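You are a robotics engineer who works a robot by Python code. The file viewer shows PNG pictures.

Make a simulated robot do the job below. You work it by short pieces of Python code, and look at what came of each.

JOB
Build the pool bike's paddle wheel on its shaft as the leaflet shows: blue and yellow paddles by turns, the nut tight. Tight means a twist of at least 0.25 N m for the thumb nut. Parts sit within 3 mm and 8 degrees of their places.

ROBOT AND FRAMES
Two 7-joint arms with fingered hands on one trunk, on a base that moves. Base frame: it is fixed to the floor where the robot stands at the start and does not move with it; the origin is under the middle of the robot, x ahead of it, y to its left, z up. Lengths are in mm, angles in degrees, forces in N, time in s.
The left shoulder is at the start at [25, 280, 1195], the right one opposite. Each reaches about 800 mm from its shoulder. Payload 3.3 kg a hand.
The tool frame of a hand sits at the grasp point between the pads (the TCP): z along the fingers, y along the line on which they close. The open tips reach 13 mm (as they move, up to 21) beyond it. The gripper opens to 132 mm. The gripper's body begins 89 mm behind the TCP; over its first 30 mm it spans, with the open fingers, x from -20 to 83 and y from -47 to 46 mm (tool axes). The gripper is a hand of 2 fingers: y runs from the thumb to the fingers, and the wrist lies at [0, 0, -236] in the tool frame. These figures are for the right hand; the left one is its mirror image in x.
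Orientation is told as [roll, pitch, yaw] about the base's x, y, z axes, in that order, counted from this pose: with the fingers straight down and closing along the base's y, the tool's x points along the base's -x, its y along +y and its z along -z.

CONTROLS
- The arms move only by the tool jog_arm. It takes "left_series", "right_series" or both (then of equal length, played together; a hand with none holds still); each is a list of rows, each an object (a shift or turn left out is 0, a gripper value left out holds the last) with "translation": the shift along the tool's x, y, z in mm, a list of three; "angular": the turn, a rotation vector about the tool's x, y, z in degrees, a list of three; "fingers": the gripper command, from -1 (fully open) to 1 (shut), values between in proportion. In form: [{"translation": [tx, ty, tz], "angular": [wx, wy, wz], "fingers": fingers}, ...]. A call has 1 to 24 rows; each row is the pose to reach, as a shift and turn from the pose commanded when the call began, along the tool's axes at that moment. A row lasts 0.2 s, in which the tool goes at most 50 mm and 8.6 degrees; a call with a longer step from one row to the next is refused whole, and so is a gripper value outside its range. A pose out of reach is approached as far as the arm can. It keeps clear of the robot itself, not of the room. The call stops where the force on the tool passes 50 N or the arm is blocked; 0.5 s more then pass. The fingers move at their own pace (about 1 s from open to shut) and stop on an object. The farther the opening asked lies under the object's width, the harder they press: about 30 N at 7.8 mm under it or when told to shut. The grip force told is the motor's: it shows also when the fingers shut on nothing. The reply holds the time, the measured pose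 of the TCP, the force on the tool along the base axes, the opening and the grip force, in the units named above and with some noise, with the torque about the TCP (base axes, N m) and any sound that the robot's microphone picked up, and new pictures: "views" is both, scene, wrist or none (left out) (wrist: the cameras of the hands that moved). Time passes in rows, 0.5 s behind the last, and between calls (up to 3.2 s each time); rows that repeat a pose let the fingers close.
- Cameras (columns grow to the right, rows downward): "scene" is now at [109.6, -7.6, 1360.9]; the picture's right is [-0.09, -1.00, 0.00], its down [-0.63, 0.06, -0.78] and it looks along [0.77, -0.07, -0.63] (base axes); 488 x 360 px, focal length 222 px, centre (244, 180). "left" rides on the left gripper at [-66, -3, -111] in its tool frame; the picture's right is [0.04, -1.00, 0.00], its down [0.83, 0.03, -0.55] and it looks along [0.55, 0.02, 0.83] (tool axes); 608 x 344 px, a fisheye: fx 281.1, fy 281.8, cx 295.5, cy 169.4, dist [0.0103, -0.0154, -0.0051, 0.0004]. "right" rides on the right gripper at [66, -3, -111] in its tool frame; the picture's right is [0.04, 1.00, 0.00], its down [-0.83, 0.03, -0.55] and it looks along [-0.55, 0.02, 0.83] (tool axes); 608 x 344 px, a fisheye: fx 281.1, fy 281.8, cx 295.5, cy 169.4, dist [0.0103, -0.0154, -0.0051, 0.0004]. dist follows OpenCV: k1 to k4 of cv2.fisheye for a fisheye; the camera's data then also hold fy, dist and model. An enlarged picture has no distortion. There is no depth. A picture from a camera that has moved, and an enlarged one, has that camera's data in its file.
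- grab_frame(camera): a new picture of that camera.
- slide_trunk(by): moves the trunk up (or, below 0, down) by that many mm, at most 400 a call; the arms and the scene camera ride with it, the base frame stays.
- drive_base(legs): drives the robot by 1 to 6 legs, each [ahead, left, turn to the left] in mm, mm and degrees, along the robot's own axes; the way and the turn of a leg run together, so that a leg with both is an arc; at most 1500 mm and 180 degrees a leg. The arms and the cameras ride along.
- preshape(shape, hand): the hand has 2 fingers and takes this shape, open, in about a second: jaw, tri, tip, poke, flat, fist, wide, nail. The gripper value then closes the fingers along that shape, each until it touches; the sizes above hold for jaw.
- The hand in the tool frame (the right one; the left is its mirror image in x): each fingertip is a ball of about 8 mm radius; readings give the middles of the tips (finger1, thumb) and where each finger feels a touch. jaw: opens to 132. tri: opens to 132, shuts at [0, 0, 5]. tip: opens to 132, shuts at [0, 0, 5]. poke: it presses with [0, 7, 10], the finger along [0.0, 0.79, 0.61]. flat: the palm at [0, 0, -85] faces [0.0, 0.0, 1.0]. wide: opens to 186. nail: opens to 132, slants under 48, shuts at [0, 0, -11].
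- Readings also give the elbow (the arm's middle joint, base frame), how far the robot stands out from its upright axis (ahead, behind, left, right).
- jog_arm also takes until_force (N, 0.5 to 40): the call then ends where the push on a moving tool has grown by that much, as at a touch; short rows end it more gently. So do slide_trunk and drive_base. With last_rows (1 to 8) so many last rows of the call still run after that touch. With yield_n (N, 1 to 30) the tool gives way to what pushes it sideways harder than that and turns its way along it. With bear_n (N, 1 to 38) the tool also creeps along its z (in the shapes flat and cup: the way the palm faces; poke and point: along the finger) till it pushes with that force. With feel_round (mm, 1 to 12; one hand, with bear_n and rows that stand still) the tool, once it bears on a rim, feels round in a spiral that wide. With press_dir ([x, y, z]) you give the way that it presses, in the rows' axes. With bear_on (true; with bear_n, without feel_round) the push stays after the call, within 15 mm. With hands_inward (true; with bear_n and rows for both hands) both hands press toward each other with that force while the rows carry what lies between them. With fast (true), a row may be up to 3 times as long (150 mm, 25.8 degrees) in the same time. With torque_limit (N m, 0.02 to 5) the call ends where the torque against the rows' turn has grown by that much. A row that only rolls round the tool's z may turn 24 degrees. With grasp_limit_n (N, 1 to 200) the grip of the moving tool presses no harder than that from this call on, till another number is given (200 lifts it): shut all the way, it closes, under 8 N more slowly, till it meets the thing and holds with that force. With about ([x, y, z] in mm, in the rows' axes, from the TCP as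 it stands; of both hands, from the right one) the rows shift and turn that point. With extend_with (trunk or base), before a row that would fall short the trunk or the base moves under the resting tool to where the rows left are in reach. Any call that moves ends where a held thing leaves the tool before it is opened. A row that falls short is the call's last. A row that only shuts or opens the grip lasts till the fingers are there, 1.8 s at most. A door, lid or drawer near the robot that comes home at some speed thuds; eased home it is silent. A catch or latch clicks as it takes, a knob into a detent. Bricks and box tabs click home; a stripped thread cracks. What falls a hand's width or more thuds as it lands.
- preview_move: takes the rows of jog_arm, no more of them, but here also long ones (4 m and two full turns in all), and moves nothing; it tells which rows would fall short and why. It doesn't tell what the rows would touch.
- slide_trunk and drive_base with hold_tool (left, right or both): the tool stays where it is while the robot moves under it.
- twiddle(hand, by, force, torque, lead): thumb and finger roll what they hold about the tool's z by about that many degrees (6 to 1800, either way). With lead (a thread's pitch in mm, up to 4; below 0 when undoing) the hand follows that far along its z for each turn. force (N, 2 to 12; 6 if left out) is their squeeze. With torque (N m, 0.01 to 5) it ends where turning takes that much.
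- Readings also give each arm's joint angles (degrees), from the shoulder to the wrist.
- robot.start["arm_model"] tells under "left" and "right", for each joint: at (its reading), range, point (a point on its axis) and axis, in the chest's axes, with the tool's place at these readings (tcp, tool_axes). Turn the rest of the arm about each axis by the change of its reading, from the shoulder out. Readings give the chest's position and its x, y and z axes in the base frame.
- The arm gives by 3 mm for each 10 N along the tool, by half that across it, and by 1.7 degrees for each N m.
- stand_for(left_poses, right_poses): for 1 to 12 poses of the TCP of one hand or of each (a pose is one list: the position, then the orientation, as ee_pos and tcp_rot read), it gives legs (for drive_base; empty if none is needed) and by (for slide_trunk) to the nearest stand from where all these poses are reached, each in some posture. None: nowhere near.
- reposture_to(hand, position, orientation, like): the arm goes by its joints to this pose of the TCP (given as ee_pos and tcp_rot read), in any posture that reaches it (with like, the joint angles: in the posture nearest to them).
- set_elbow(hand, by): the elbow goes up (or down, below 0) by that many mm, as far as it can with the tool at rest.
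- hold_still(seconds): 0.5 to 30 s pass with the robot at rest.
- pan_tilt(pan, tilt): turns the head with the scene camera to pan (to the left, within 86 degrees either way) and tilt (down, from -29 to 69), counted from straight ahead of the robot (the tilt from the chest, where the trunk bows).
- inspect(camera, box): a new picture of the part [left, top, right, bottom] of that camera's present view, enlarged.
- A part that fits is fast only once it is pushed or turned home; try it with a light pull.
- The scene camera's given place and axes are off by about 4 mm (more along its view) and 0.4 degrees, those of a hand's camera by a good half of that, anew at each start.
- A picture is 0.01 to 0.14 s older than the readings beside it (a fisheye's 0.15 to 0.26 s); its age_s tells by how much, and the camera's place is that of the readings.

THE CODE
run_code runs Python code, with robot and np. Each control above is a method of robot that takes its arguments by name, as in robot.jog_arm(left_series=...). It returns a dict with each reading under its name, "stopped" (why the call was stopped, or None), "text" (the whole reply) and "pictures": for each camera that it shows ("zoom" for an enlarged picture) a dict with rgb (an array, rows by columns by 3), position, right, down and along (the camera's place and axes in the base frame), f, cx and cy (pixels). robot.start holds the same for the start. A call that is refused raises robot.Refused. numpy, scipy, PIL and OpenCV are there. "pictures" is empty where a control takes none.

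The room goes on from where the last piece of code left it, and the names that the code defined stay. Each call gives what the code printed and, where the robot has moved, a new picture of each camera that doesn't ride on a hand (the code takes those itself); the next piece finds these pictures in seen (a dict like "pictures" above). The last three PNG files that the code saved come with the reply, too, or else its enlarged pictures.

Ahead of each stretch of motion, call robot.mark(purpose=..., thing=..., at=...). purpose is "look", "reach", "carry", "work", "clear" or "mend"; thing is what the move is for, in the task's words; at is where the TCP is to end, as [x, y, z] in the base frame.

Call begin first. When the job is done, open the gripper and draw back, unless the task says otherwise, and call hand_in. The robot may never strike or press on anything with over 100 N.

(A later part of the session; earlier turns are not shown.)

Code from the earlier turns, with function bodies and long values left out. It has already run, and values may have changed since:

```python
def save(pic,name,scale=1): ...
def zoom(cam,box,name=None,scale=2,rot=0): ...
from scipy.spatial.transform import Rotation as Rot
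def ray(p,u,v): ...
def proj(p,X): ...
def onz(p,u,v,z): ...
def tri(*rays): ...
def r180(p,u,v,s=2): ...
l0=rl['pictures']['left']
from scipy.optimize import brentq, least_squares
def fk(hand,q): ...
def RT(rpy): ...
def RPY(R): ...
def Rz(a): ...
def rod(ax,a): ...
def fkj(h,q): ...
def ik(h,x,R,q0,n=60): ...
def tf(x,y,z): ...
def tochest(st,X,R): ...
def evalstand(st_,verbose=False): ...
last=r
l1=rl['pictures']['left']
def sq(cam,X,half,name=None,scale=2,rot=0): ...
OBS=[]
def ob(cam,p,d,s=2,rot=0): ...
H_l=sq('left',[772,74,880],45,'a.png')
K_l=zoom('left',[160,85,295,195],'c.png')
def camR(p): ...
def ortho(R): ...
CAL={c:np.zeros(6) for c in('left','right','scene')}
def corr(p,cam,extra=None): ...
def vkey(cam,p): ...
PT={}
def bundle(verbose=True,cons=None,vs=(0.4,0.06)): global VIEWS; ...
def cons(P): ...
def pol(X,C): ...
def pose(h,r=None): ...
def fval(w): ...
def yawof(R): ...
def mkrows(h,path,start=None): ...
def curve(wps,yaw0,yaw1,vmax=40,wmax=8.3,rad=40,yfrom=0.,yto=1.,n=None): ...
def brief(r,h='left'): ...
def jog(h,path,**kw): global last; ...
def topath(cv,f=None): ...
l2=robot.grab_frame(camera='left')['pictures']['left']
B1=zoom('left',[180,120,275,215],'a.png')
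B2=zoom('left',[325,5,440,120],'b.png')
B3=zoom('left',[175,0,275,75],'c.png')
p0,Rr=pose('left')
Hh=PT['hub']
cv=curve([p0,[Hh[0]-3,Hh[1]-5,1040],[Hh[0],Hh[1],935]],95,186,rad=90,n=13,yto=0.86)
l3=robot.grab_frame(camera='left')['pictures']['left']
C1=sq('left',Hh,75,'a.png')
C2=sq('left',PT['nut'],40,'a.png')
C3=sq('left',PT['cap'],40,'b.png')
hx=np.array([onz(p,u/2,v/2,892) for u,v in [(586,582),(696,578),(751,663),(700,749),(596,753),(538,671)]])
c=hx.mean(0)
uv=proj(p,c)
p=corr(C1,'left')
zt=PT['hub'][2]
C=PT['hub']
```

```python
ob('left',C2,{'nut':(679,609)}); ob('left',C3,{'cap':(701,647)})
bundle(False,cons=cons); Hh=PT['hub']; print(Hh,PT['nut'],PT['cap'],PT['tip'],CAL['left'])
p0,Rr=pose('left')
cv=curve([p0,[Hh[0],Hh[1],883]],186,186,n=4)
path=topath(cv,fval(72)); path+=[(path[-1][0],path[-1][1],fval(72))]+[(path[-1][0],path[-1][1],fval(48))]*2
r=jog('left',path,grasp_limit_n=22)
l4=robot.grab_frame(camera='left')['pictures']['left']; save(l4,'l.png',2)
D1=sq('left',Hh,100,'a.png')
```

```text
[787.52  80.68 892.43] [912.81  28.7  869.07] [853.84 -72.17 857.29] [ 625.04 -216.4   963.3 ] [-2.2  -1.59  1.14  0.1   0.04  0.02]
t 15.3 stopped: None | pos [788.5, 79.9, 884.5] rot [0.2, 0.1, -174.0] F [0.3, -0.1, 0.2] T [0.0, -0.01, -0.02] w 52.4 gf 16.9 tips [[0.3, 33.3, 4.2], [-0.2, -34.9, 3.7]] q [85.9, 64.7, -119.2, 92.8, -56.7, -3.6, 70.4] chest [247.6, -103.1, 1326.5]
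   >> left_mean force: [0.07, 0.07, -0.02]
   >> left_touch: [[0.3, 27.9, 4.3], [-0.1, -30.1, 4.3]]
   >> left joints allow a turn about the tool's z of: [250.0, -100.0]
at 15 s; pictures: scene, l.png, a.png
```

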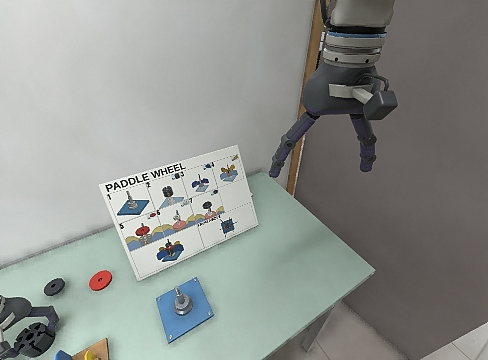

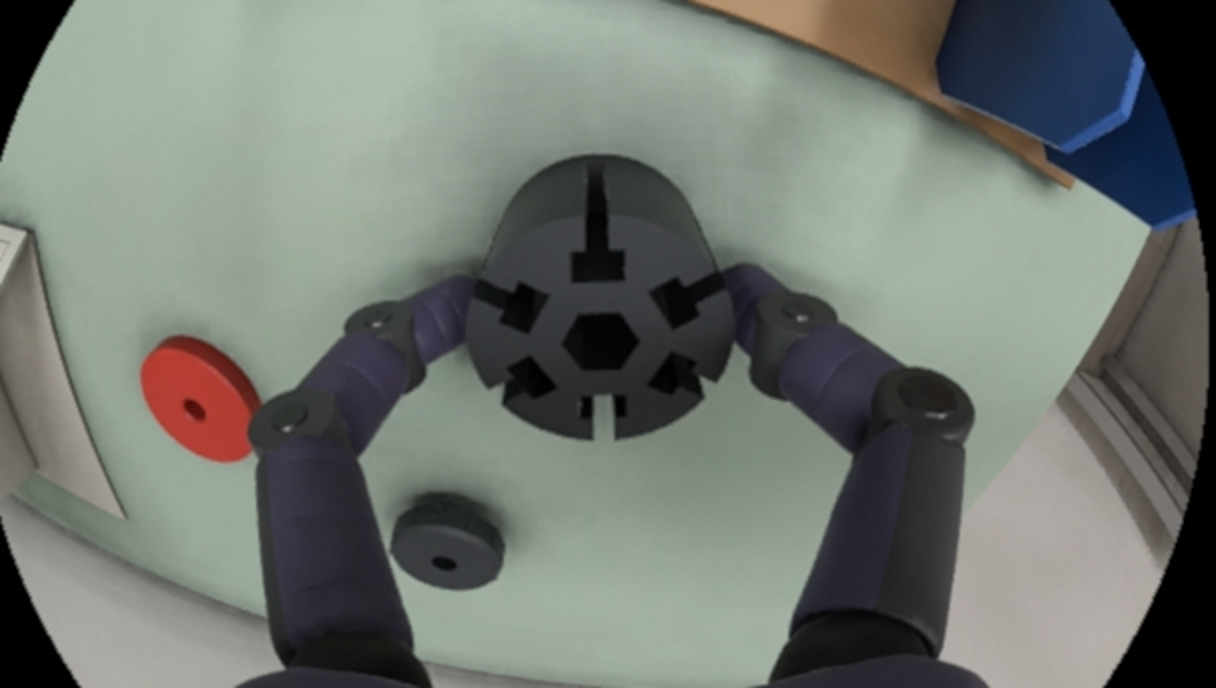

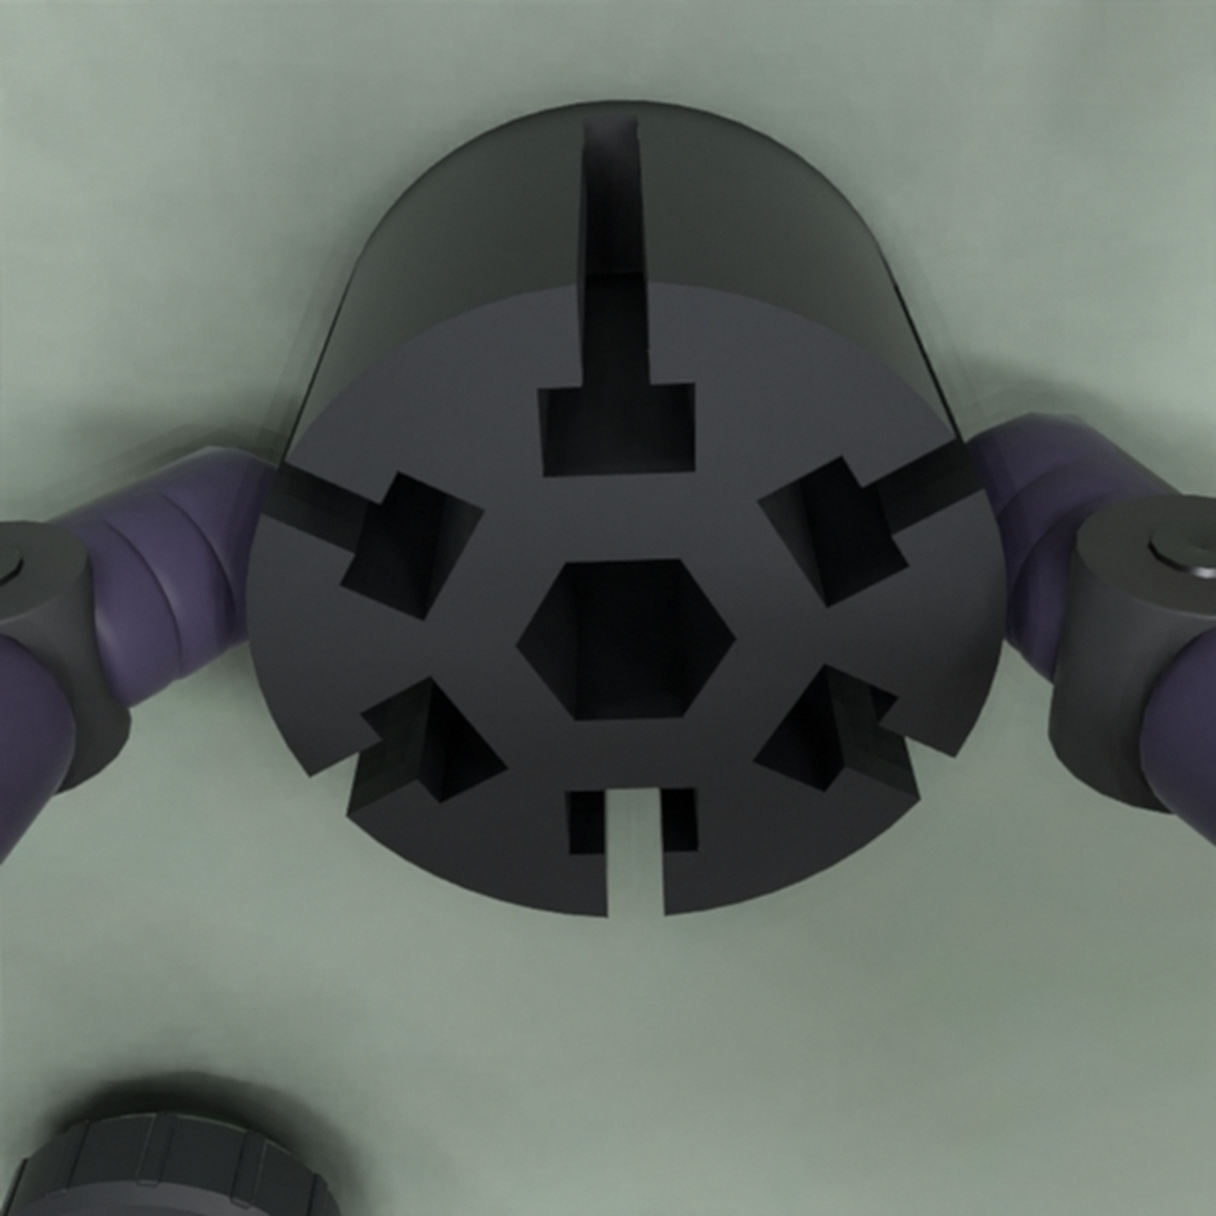

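```python
def hubmodel():
    M={}
    for k in range(6):
        a=60*k
        for nm,(rr_,tt) in {'oa':(21.5,-5.46),'ob':(21.5,5.46),'ib':(14.6,5.46),'ia':(14.6,-5.46),'ra':(28.92,-2.36),'rb':(28.92,2.36),'ta':(21.5,-2.36),'tb':(21.5,2.36)}.items():
            M[(k,nm)]=Rz(a)@np.array([rr_,tt,0])
        M[(k,'hex')]=Rz(a+30)@np.array([8.53,0,0])
    return M
HM=hubmodel()
def pnp(p,cam,pairs,X0,yaw0,s=2,fixtilt=False,zfix=None,verbose=True):
    pc=corr(p,cam)
    def T(x): return np.array(x[:3]),Rot.from_euler('xyz',x[3:],degrees=True).as_matrix()
    def f(x):
        t,R=T(x); e=np.concatenate([proj(pc,t+R@m)-np.array(uv)/s for m,uv in pairs])
        return np.r_[e,x[3:5]*(1e3 if fixtilt else 1e-3),0 if zfix is None else (x[2]-zfix)*1e3]
    so=least_squares(f,np.r_[X0,0,0,yaw0]); x=so.x
    if verbose: print('pnp',x,'rms',np.sqrt(np.mean(so.fun[:-3]**2)).round(2))
    return x
# slot 0 = bottom of picture (yaw 6), ccw from above
hp={(3,'oa'):(695,383),(3,'ob'):(537,389),(3,'ia'):(695,470),(3,'ib'):(544,477),
(2,'ob'):(843,456),(2,'oa'):(909,566),(2,'ia'):(828,607),(2,'ib'):(757,500),
(1,'ob'):(898,697),(1,'oa'):(826,791),(1,'ia'):(753,761),(1,'ib'):(826,664),(1,'rb'):(956,757),(1,'ra'):(920,798),
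(0,'rb'):(665,915),(0,'ra'):(608,917),(0,'ob'):(698,850),(0,'oa'):(569,854),
(5,'ob'):(441,802),(5,'oa'):(361,714),(5,'ia'):(431,677),(5,'ib'):(508,769),(5,'rb'):(347,815),(5,'ra'):(310,776),
(4,'ob'):(340,584),(4,'oa'):(398,471),(4,'ia'):(485,511),(4,'ib'):(425,620)}
x=pnp(D1,'left',[(HM[k],v) for k,v in hp.items()],Hh,6)
x=pnp(D1,'left',[(HM[k],v) for k,v in hp.items()],Hh,6,fixtilt=True)
p0,Rr=pose('left'); hub_t=Rr.T@(x[:3]-p0); print('hub in tool',hub_t,'yaw rel',x[5]-yawof(Rr))
SH=PT['tip'].copy(); SY=-11.1
yaw1=186+(SY+30-x[5]); R1=RT([0,0,yaw1]); tgt=np.array([SH[0],SH[1],SH[2]+44+14])-R1@hub_t; print(tgt,yaw1)
robot.mark(purpose='carry',thing='hub',at=[float(tgt[0]),float(tgt[1]),924.])
cv=curve([p0,[p0[0],p0[1],1000],[tgt[0]+20,tgt[1]+40,tgt[2]+10],tgt],186,yaw1,rad=[80,40],vmax=36,yfrom=0.2,yto=0.9)
r=jog('left',topath(cv))
l5=robot.grab_frame(camera='left')['pictures']['left']; save(l5,'l.png',2)
E_r=sq('right',SH+[0,0,15],40,'a.png'); E_s=sq('scene',SH+[0,0,0],45,'b.png',2.5)
```

```text
pnp [788.27  80.08 892.62   0.12   0.19   5.97] rms 0.41
pnp [788.33  80.09 892.52   0.     0.     5.94] rms 0.43
hub in tool [-0.14 -0.18 -8.02] yaw rel 179.9401755311416
[ 625.22 -216.53 1013.28] 198.95982446885836
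t 19.5 stopped: None | pos [623.8, -215.8, 1012.1] rot [0.0, -0.1, -161.4] F [-0.7, -0.5, -1.1] T [-0.02, -0.01, 0.01] w 52.3 gf 15.4 tips [[0.3, 33.3, 4.2], [-0.2, -34.9, 3.7]] q [103.8, 13.0, -110.9, 99.9, -70.2, 9.8, 141.8] chest [246.7, -104.6, 1322.3]
   >> left_touch: [[-0.6, 27.5, 4.8], [0.4, -30.2, 3.7]]
   >> left joints allow a turn about the tool's z of: [330.0, -30.0]
at 20 s; pictures: scene, l.png, a.png, b.png
```

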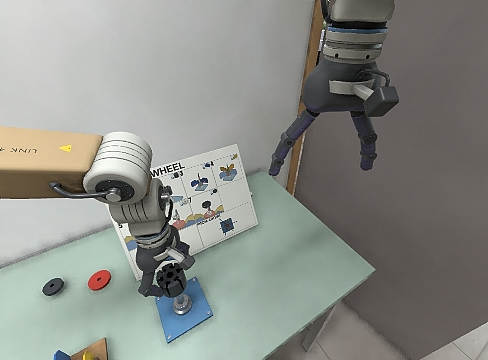

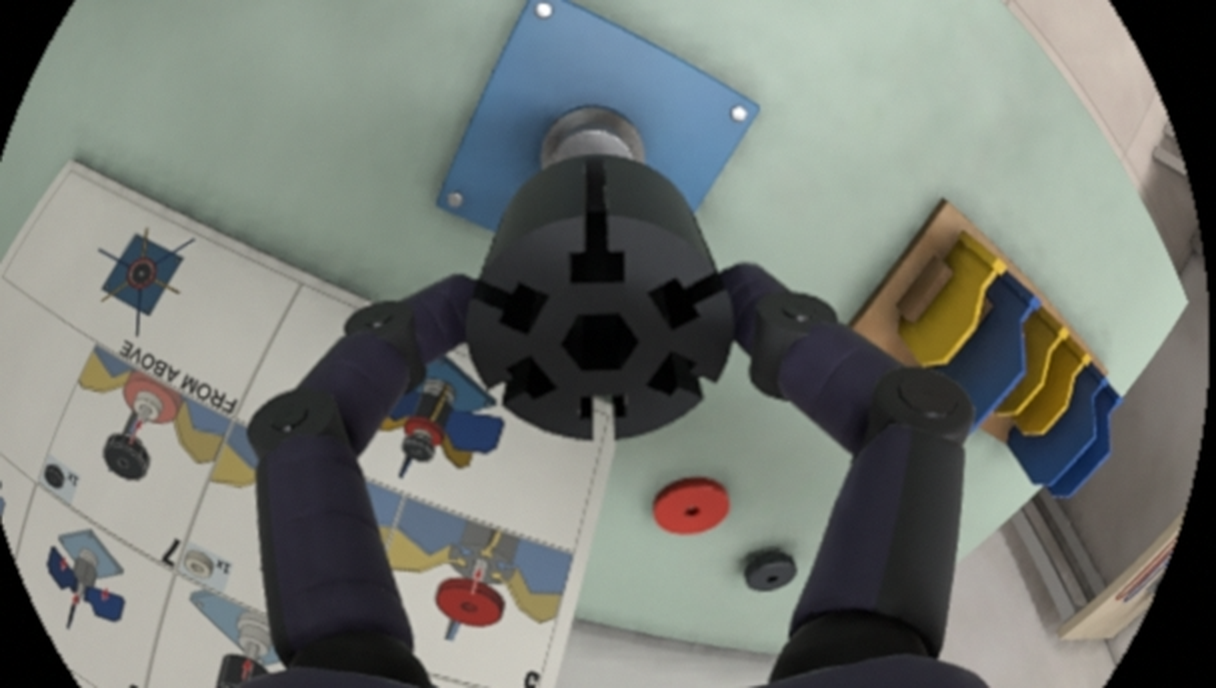

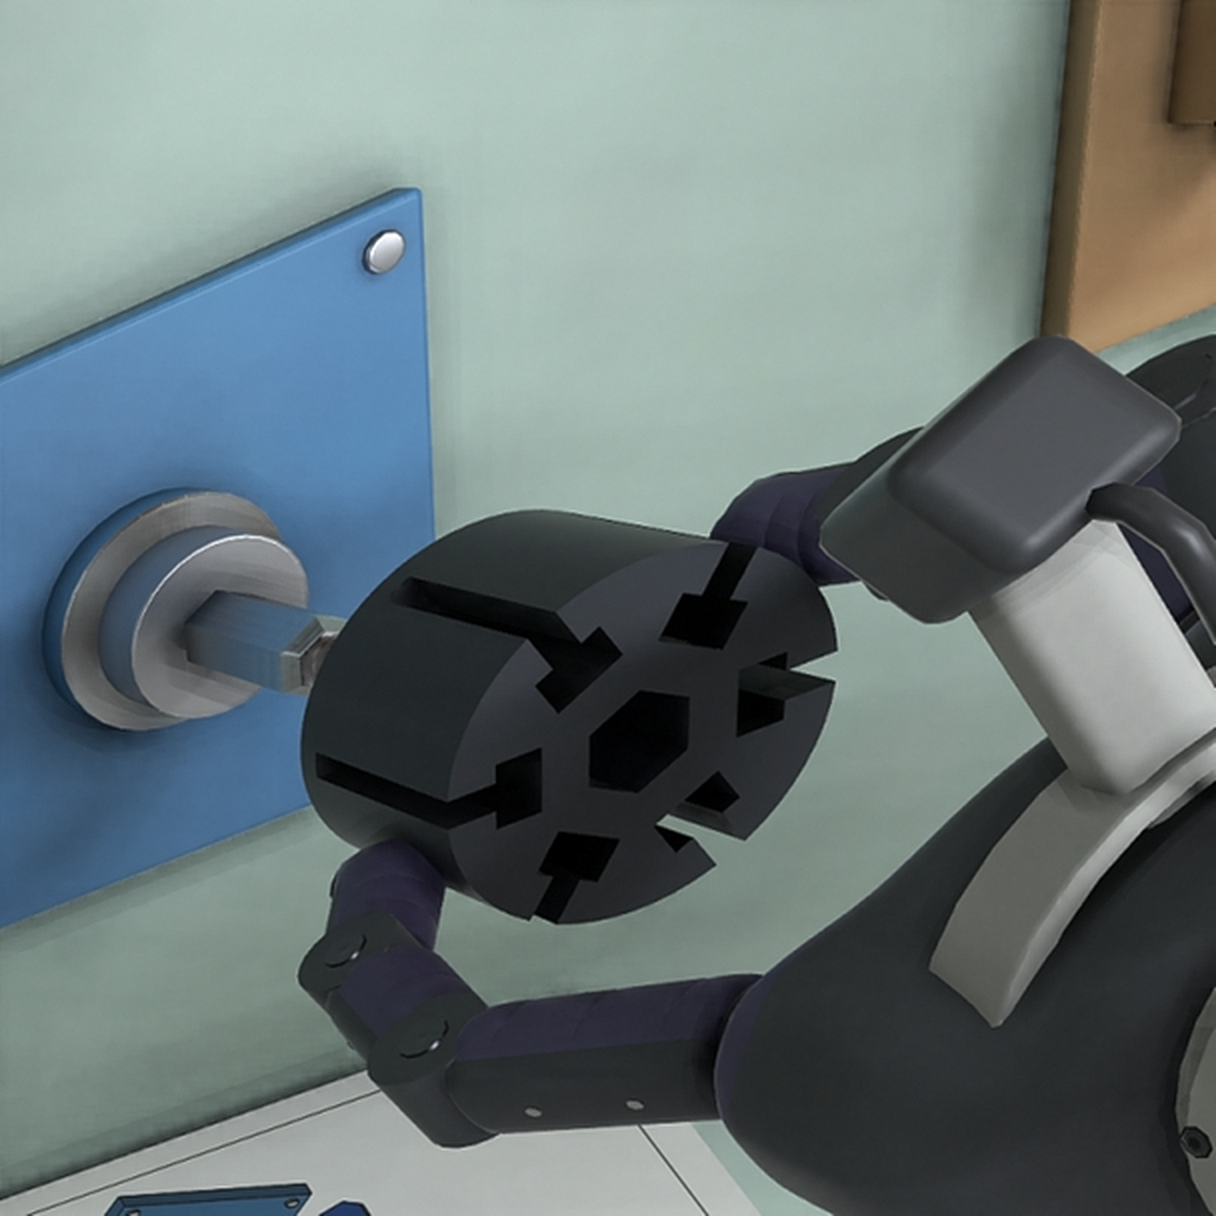

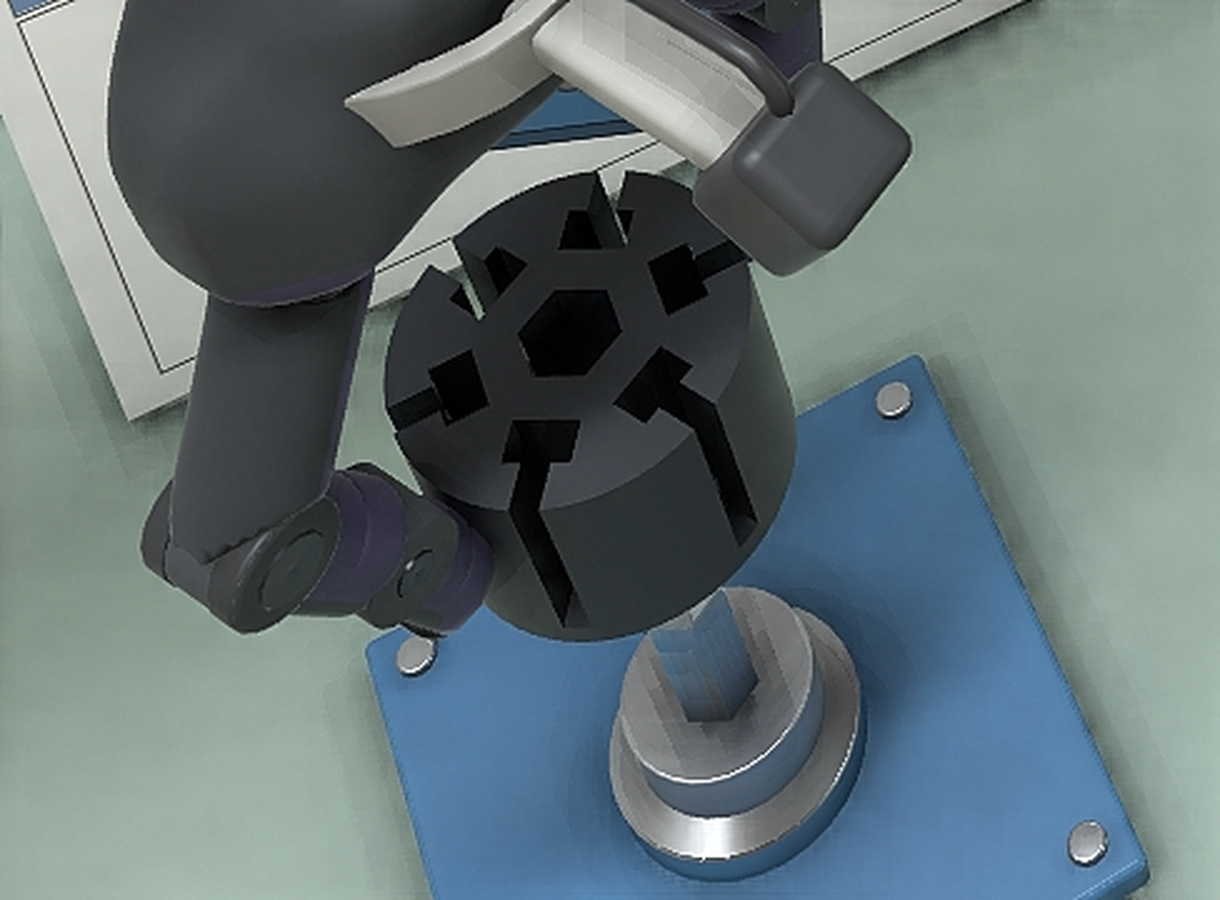

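```python
E1=zoom('left',[205,0,395,125],'a.png')
E2=zoom('left',[200,70,400,270],'b.png')
pc=corr(E1,'left'); print([ (n,proj(pc,PT[n])*2) for n in('FR','NR','NL')])
pc=corr(E2,'left'); p0,Rr=pose('left'); Hc=p0+Rr@hub_t; print(Hc)
for k in [(3,'oa'),(3,'ob'),(0,'ra'),(0,'rb'),(1,'ib'),(5,'ia')]: print(k,proj(pc,Hc+Rz(yawof(Rr)+179.94)@HM[k])*2)
print('right',proj(corr(E_r,'right'),Hc)*2,proj(corr(E_r,'right'),PT['NL'])*2)
print('scene',proj(corr(E_s,'scene'),Hc)*2.5,[proj(corr(E_s,'scene'),PT[n])*2.5 for n in('FL','FR','NR')])
```

```text
[('FR', array([202.74, 886.57])), ('NR', array([439.15, 280.81])), ('NL', array([1009.63,  626.62]))]
[ 623.63 -215.67 1020.12]
(3, 'oa') [684.26 358.61]
(3, 'ob') [529.57 364.16]
(0, 'ra') [596.76 887.1 ]
(0, 'rb') [650.2  885.58]
(1, 'ib') [810.7 635.2]
(5, 'ia') [421.78 647.61]
right [637.76 742.1 ] [388.54 255.52]
scene [567.63 337.04] [array([412.16, 653.59]), array([890.71, 399.01]), array([1083.73,  841.17])]
at 20 s; pictures: a.png, b.png
```

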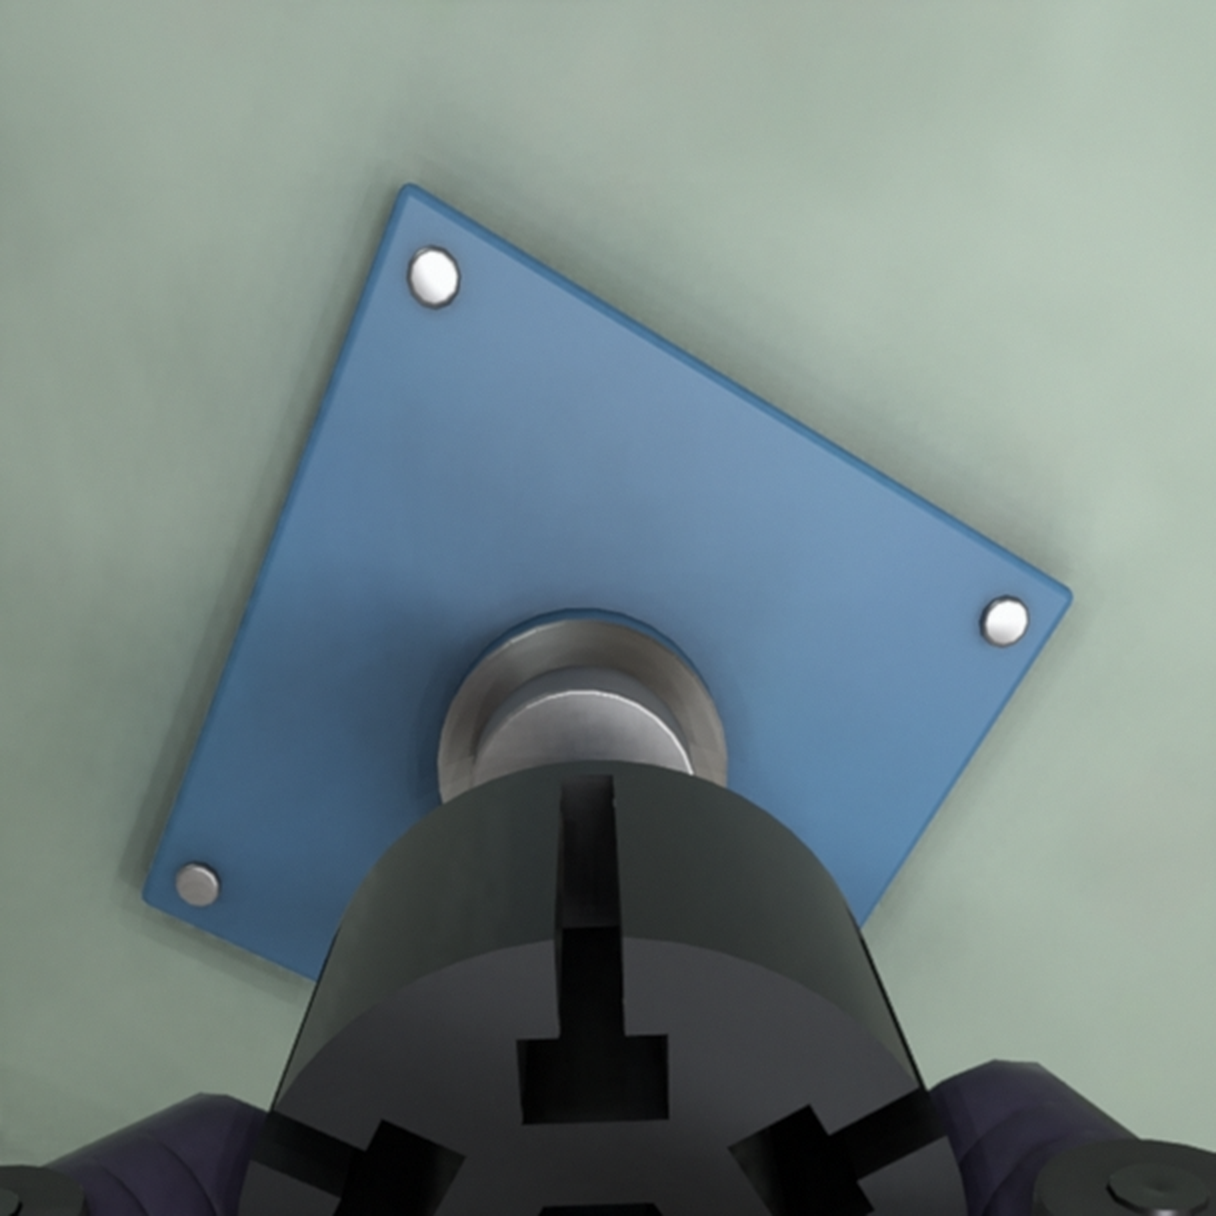

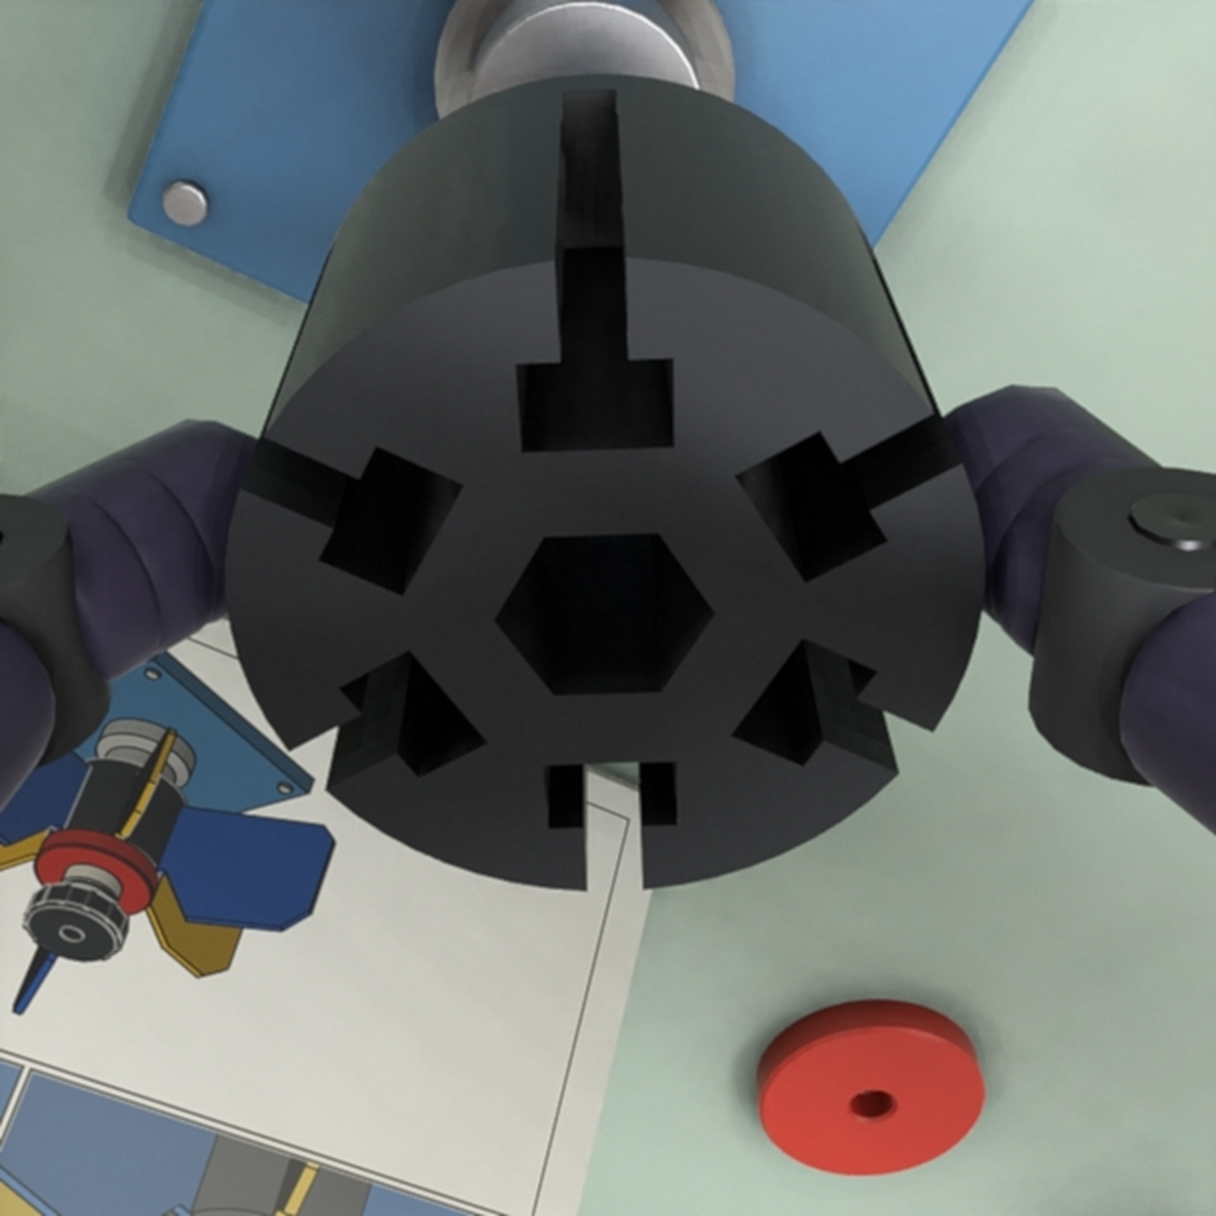

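```python
LOG=[([432.0,232.1,1168.9],[0,.1,0],l0),([727.5,-176.3,1298.7],[0,.1,-37],l1),([749.2,-8.2,1160.1],[0,.2,95.1],l2),([787.1,82,935.2],[-.3,-.2,-174],l3),([788.5,79.9,884.5],[.2,.1,-174],l4),([623.8,-215.8,1012.1],[0,-.1,-161.4],l5)]
ts=[];rs=[]
for e,o,p in LOG:
    R=RT(o); ts.append(R.T@(p['position']-e)); rs.append(R.T@ortho(camR(p)))
Rm=ortho(np.mean(rs,0))
for t_,r_ in zip(ts,rs): print(t_,Rot.from_matrix(Rm.T@r_).as_rotvec(degrees=True))
print(np.mean(ts,0),Rm.T)
ob('left',E1,{'NR':(433,277),'NL':(1005,621),'FR':(198,885)}); ob('left',E2,{'cap':(873,1105)})
bundle(cons=cons)
hp={(3,'oa'):(673,359),(3,'ob'):(516,365),(3,'ia'):(674,446),(3,'ib'):(523,452),(2,'ob'):(821,431),(2,'oa'):(887,539),(2,'ia'):(806,582),(2,'ib'):(736,476),(1,'rb'):(935,731),(1,'ra'):(899,772),(0,'rb'):(644,889),(0,'ra'):(587,890),(5,'rb'):(326,789),(5,'ra'):(289,750),(4,'ob'):(319,560),(4,'oa'):(377,447),(4,'ia'):(463,486),(4,'ib'):(403,595),(5,'ia'):(410,651),(1,'ib'):(804,639)}
x=pnp(E2,'left',[(HM[k],v) for k,v in hp.items()],Hc,19)
scr=[(Rz(0)@np.array([sx*51,sy*51,0]),uv) for (sx,sy),uv in [((-1,-1),(433,277)),((-1,1),(1005,621)),((1,-1),(198,885))]]
y=pnp(E1,'left',scr,[625,-216,859],-11,fixtilt=True)
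```

```text
[ -64.81   -3.2  -111.21] [ 0.06 -0.01  0.02]
[ -65.04   -2.81 -109.11] [-0.05 -0.02 -0.02]
[ -65.35   -2.45 -111.63] [0.06 0.03 0.08]
[ -66.73   -2.73 -112.25] [-0.03  0.05 -0.05]
[ -66.43   -2.9  -109.83] [ 0.02 -0.02  0.06]
[ -67.48   -2.28 -111.18] [-0.05 -0.03 -0.08]
[ -65.97   -2.73 -110.87] [[ 0.04 -1.    0.  ]
 [ 0.83  0.03 -0.55]
 [ 0.55  0.02  0.83]]
left [-1.97 -1.42  1.15  0.11  0.02  0.05] [0.52 0.82 1.13 0.07 0.07 0.07]
right [-0.65 -0.55 -3.15 -0.01 -0.05  0.03] [0.81 0.95 1.22 0.08 0.09 0.07]
scene [-5.79 -2.47  7.26  0.1  -0.11  0.09] [1.32 1.52 1.26 0.1  0.11 0.08]
FL [ 684.85 -176.37  859.04] [0.38 0.36 1.39]
FR [ 665.16 -276.45  859.05] [0.42 0.39 1.39]
NL [ 584.89 -156.8   859.04] [0.38 0.36 1.39]
NR [ 565.14 -256.9   859.04] [0.41 0.4  1.39]
b5a [619.82  45.32 894.11] [0.55 0.45 1.74]
b5b [639.19  41.36 922.23] [0.5  0.42 1.66]
b5c [688.77  31.71 922.42] [0.43 0.4  1.62]
b5d [700.35  29.58 910.12] [0.43 0.41 1.67]
cap [853.9  -72.35 857.19] [0.44 0.42 1.42]
h1 [804.73  66.54 892.1 ] [0.51 0.45 1.5 ]
h2 [795.98  60.1  892.02] [0.49 0.44 1.5 ]
h3 [791.95  65.65 891.95] [0.49 0.45 1.52]
h4 [800.65  71.94 892.09] [0.51 0.46 1.51]
h5 [766.91  73.05 892.41] [0.45 0.46 1.57]
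h6 [766.    83.91 891.37] [0.47 0.49 1.61]
h7 [772.85  84.61 891.47] [0.48 0.49 1.6 ]
h8 [773.68  73.79 892.46] [0.47 0.46 1.56]
hexFL [ 630.09 -210.77  888.  ] [0.44 0.44 1.49]
hexFR [ 627.56 -224.08  887.47] [0.46 0.43 1.57]
hexN [ 616.9  -215.43  888.31] [0.64 0.39 1.51]
hexNL [ 622.48 -209.26  888.  ] [0.41 0.39 1.4 ]
hexNR [ 620.05 -222.86  887.3 ] [0.69 0.4  1.58]
hub [787.68  80.66 892.2 ] [0.48 0.46 1.47]
nut [913.02  28.54 868.89] [0.62 0.46 1.48]
r1 [641.77 227.84 896.32] [0.97 2.71 3.22]
r2 [633.04 182.67 896.23] [0.95 2.32 3.08]
r3 [623.65 138.03 895.59] [0.93 1.96 2.93]
r4 [614.83  92.91 895.8 ] [0.91 1.64 2.79]
r5 [605.6   48.09 895.52] [0.54 0.46 1.65]
r6 [596.57   2.9  894.96] [0.52 0.42 1.59]
tip [ 624.96 -216.65  963.22] [0.37 0.35 1.34]
y6a [611.7   -0.05 895.79] [0.54 0.42 1.7 ]
y6b [629.9   -3.55 907.41] [0.49 0.4  1.64]
y6c [655.62  -8.51 908.35] [0.45 0.39 1.62]
y6d [667.16 -10.75 895.73] [0.44 0.39 1.62]
rms px 0.37969630516822617 [('tip', 'left', np.float64(1.3)), ('y6a', 'left', np.float64(1.1)), ('tip', 'scene', np.float64(0.8)), ('h7', 'left', np.float64(0.7)), ('b5d', 'left', np.float64(0.7))]
  view left [ 777.9 -217.8 1407.7] [-0.03  0.38 -0.78 -0.04 -0.03  0.  ]
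  view right [ 406.5 -411.8 1399.4] [ 0.05 -0.05 -0.04  0.01  0.   -0.01]
  view scene [ 321.  -170.2 1490.5] [-0.11 -0.02  0.03  0.01 -0.01  0.02]
  view right [ 316.1 -149.2 1270.3] [-0.1   0.02 -0.11 -0.01 -0.01  0.01]
  view scene [ 109.6   -7.6 1360.9] [ 0.04 -0.02  0.01 -0.    0.01 -0.01]
  view left [ 745.8   57.5 1271.5] [-0.03 -0.3   0.45  0.04  0.02 -0.04]
  view left [ 720.9   77.2 1047.7] [-0.31 -0.3   0.12  0.02 -0.   -0.  ]
  view left [ 559.3 -235.1 1123.4] [ 0.24  0.13  0.13 -0.01  0.01  0.04]
pnp [ 623.22 -216.43 1021.63    0.22    0.62   18.69] rms 0.42
pnp [ 624.9  -217.07  858.96   -0.     -0.    -11.  ] rms 0.09
at 20 s; pictures: none, as the robot has not moved
```

```python
MOUNT={'left':(np.array([-66,-2.8,-111.]),Rm)}
def cpose(h='left'):
    p=robot.grab_frame(camera=h)['pictures'][h]; t,Rm_=MOUNT[h]
    R=ortho(camR(p))@Rm_.T
    return np.array(p['position'])-R@t,R
def jog(h,path,start=None,**kw):
    global last
    st=start or (cpose(h) if h in MOUNT else pose(h))
    r=robot.jog_arm(**{h+'_series':mkrows(h,path,st)},**kw); last=r; brief(r,h)
    if h in MOUNT:
        p,R=cpose(h); print('   cpose',p,RPY(R),' target',np.array(path[-1][0]),RPY(path[-1][1]))
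    return r
p0,Rr=cpose(); print(p0,RPY(Rr))
d=np.array([y[0]-x[0],y[1]-x[1],0]); yw=yawof(Rr)+0.3; R1=RT([0,0,yw])
path=[(p0+d+[0,0,-dz],R1,None) for dz in (6,14,28,42,54,66,78,86,92)]
r=jog('left',path,until_force=6)
l6=robot.grab_frame(camera='left')['pictures']['left']; save(l6,'l.png',2)
F1=zoom('left',[200,70,400,270],'a.png'); F_r=sq('right',SH+[0,0,-50],35,'b.png')
```

```text
[ 622.67 -216.81 1012.34] [   0.07   -0.06 -161.35]
t 24.0 stopped: stopped in row 9 (left hand): the force on the tool changed by as much as was asked; the commanded pose now lies on the row's line, as far along as the tool got | pos [625.0, -218.1, 923.2] rot [-0.2, 0.3, -161.0] F [-1.0, -0.3, -0.3] T [-0.01, 0.01, 0.01] w 52.4 gf 16.3 tips [[0.3, 33.3, 4.2], [-0.2, -34.9, 3.7]] q [91.8, 9.8, -117.1, 90.8, -63.5, 0.9, 136.9] chest [246.4, -104.6, 1326.0]
   >> left_touch: [[-0.3, 27.7, 4.6], [-0.3, -30.2, 3.7]]
   >> left joints allow a turn about the tool's z of: [320.0, -40.0]
   >> stopped in row 9 (left hand): the force on the tool changed by as much as was asked; the commanded pose now lies on the row's line, as far along as the tool got
   cpose [ 625.74 -216.82  924.25] [  -0.23    0.39 -160.84]  target [ 624.35 -217.45  920.34] [   0.      0.   -161.05]
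at 24 s; pictures: scene, l.png, a.png, b.png
```

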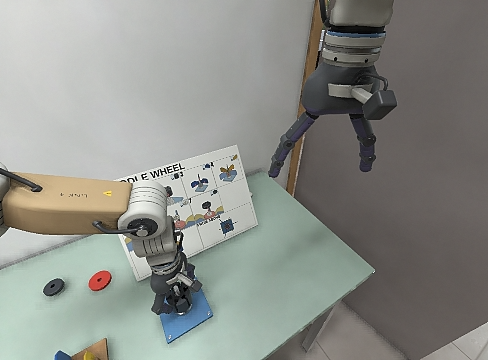

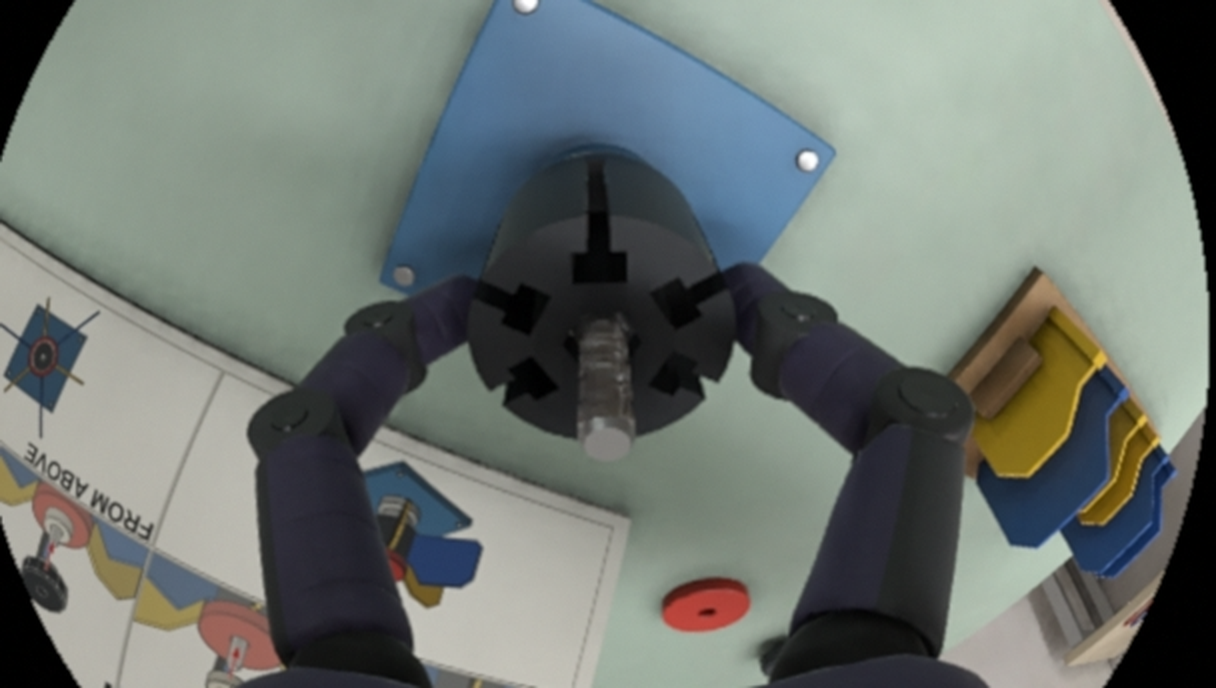

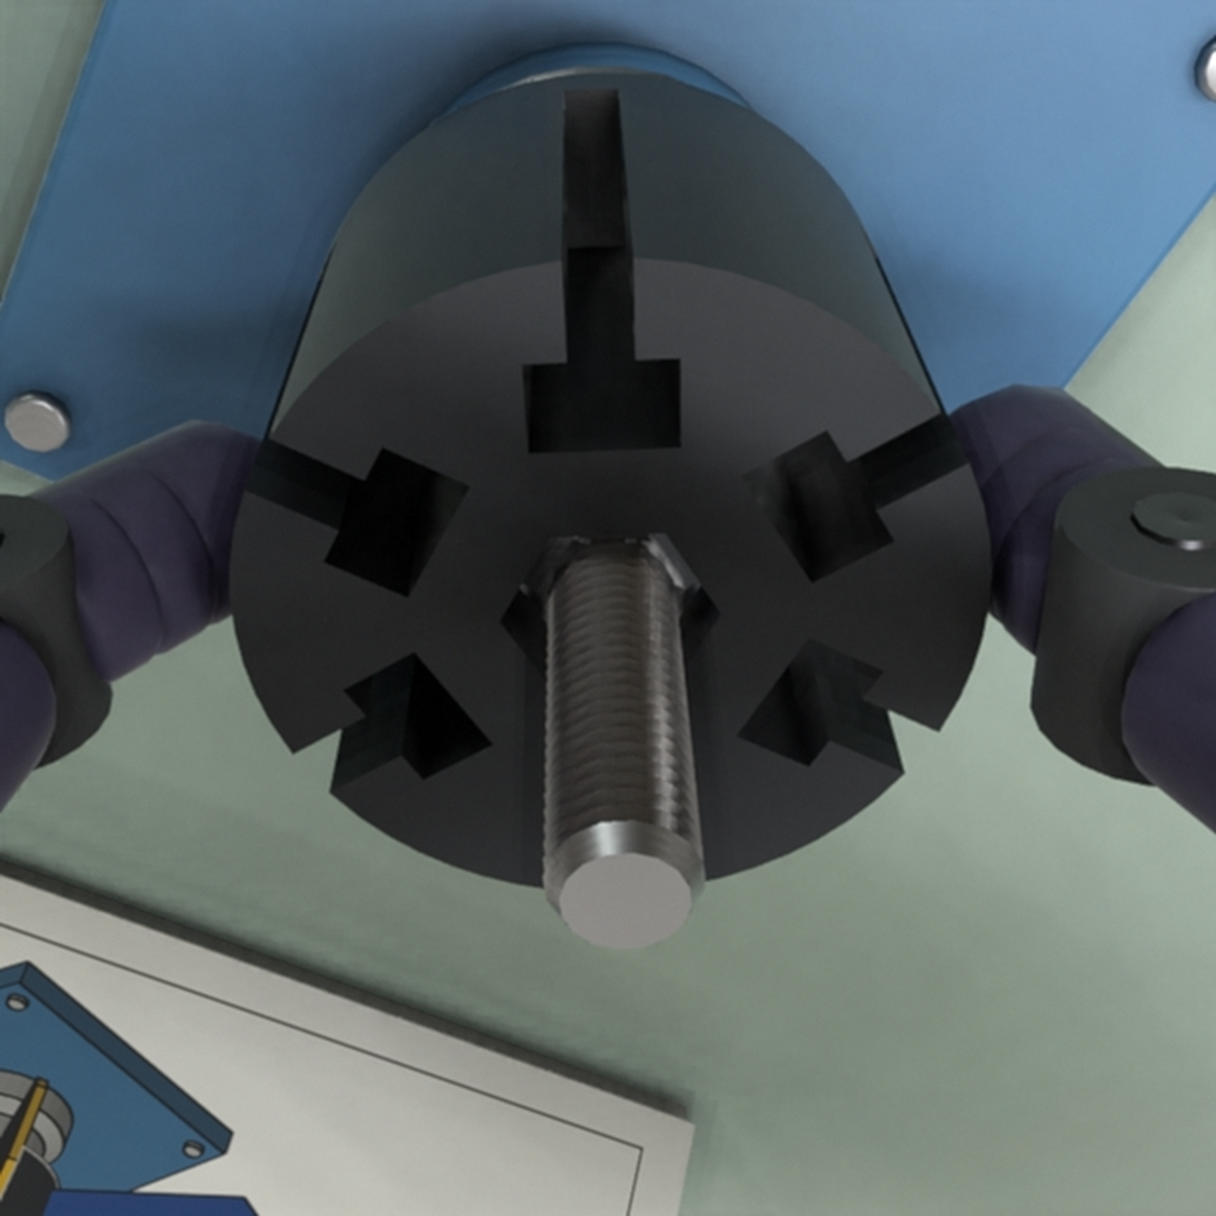

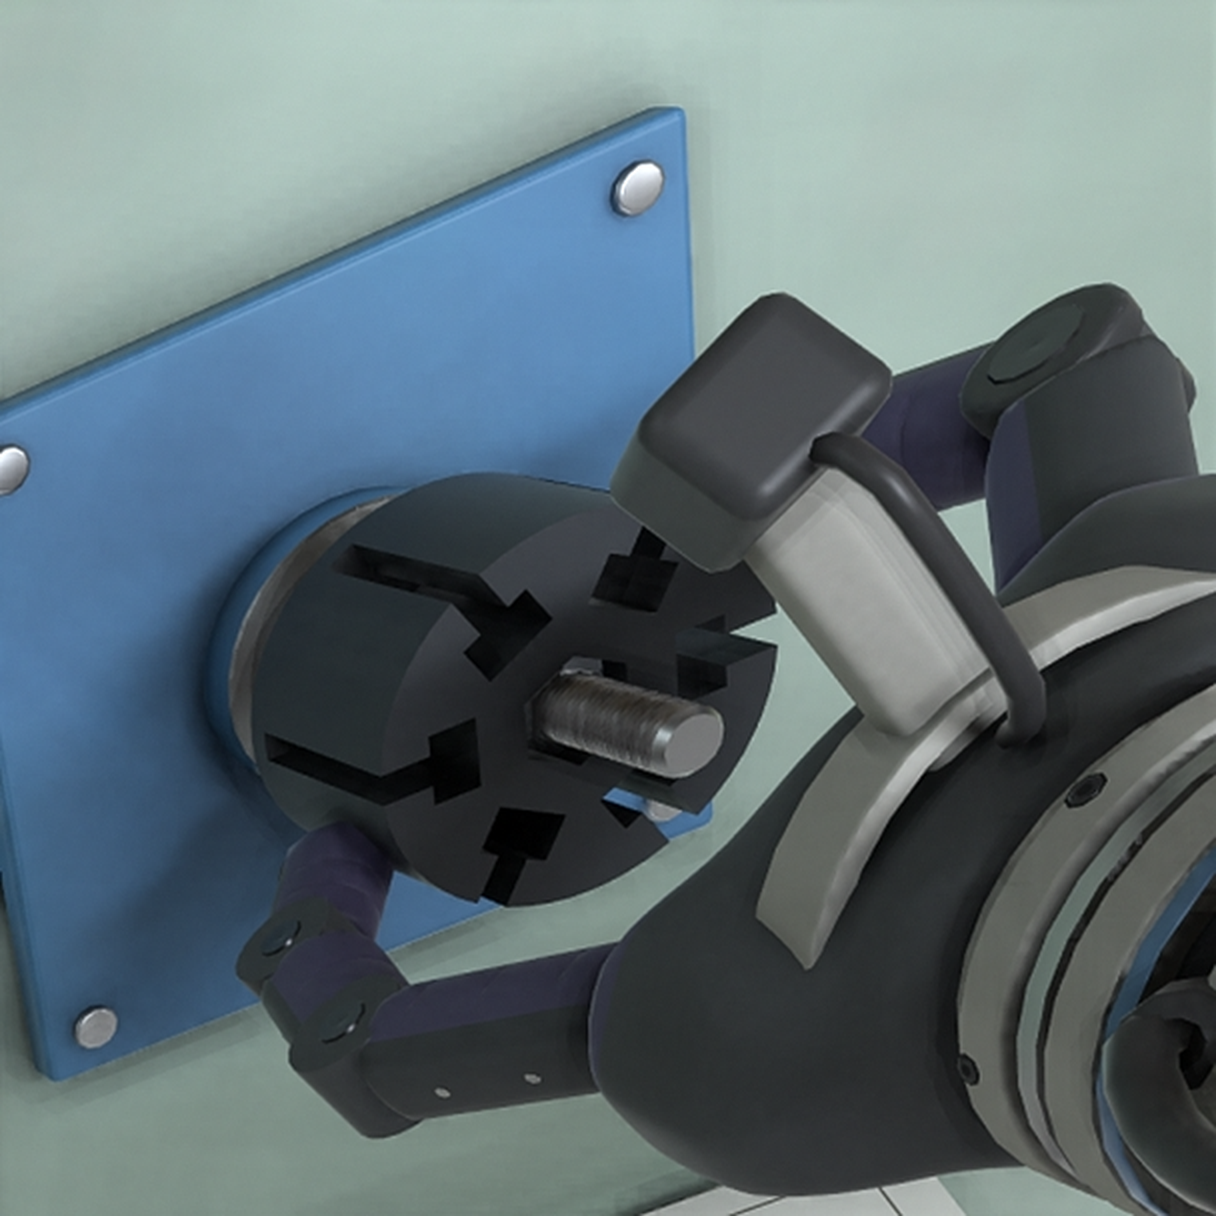

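```python
F2=zoom('left',[185,0,425,150],'a.png')
ob('left',F1,{'tip':(625,901),'FR':(36,423)}); ob('right',F_r,{'tip':(694,746),'NL':(640,188),'FR':(97,1027)})
bundle(False,cons=cons); print(PT['tip'],CAL['left'],PT['FR'])
hp={(3,'oa'):(680,359),(3,'ob'):(523,365),(3,'ia'):(681,446),(3,'ib'):(529,452),(2,'ob'):(827,431),(2,'oa'):(893,539),(2,'ia'):(812,581),(1,'rb'):(939,730),(1,'ra'):(903,772),(5,'rb'):(330,792),(5,'ra'):(293,752),(4,'ob'):(324,562),(4,'oa'):(383,448),(4,'ia'):(468,487),(4,'ib'):(408,597),(5,'ia'):(415,653),(5,'ib'):(492,744),(5,'ob'):(425,779)}
x=pnp(F1,'left',[(HM[k],v) for k,v in hp.items()],[625,-216,932],19,fixtilt=True)
p=corr(B3,'left')
for q in ([(196,266),(250,279),(250,380),(196,367)],[(200,697),(249,709),(249,797),(199,786)]):
    X=np.array([onz(p,u/2,v/2,895.3) for u,v in q]); print([round(float(np.linalg.norm(X[i]-X[i-1])),2) for i in range(4)])
print(np.linalg.norm(onz(p,456/2,400/2,922)-onz(p,456/2,432/2,922)),np.linalg.norm(onz(p,913/2,525/2,922)-onz(p,913/2,557/2,922)),np.linalg.norm(onz(p,681/2,873/2,908)-onz(p,681/2,903/2,908)))
for a in ('b5a','b5b','b5c','b5d'): print(a,Rz(11.1)@(PT[a]-PT['r5']))
for a in ('y6a','y6b','y6c','y6d'): print(a,Rz(11.1)@(PT[a]-PT['r6']))
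p=corr(K_l,'left')
for i,uv in enumerate([(318,1019),(446,956),(580,892),(718,825),(862,755),(1013,682)]):
    X=onz(p,uv[0]/2,uv[1]/2,895.3); print(i+1,X,Rz(11.1)@(X-PT['tip']))
```

```text
[ 625.05 -216.51  963.78] [-2.22 -1.79  1.15  0.06  0.05  0.04] [ 665.2  -276.34  859.59]
pnp [ 625.94 -216.34  933.49   -0.      0.     19.14] rms 0.45
[10.16, 6.06, 10.18, 6.17]
[10.45, 5.93, 10.33, 6.16]
3.0597345430253338 3.155594663141069 3.5201963775897913
b5a [14.46  0.03 -1.41]
b5b [34.19 -0.1  26.62]
b5c [84.63 -0.   26.76]
b5d [96.39  0.13 14.48]
y6a [15.38  0.02  0.81]
y6b [33.89  0.1  12.39]
y6c [60.05  0.2  13.31]
y6d [71.8   0.22  0.72]
1 [641.49 227.25 895.3 ] [-69.3  438.63 -68.48]
2 [632.82 182.06 895.3 ] [-69.12 392.61 -68.48]
3 [623.64 137.03 895.3 ] [-69.45 346.66 -68.48]
4 [614.79  92.16 895.3 ] [-69.49 300.92 -68.48]
5 [605.93  47.13 895.3 ] [-69.52 255.03 -68.48]
6 [596.93   1.88 895.3 ] [-69.64 208.89 -68.48]
at 24 s; pictures: a.png
```

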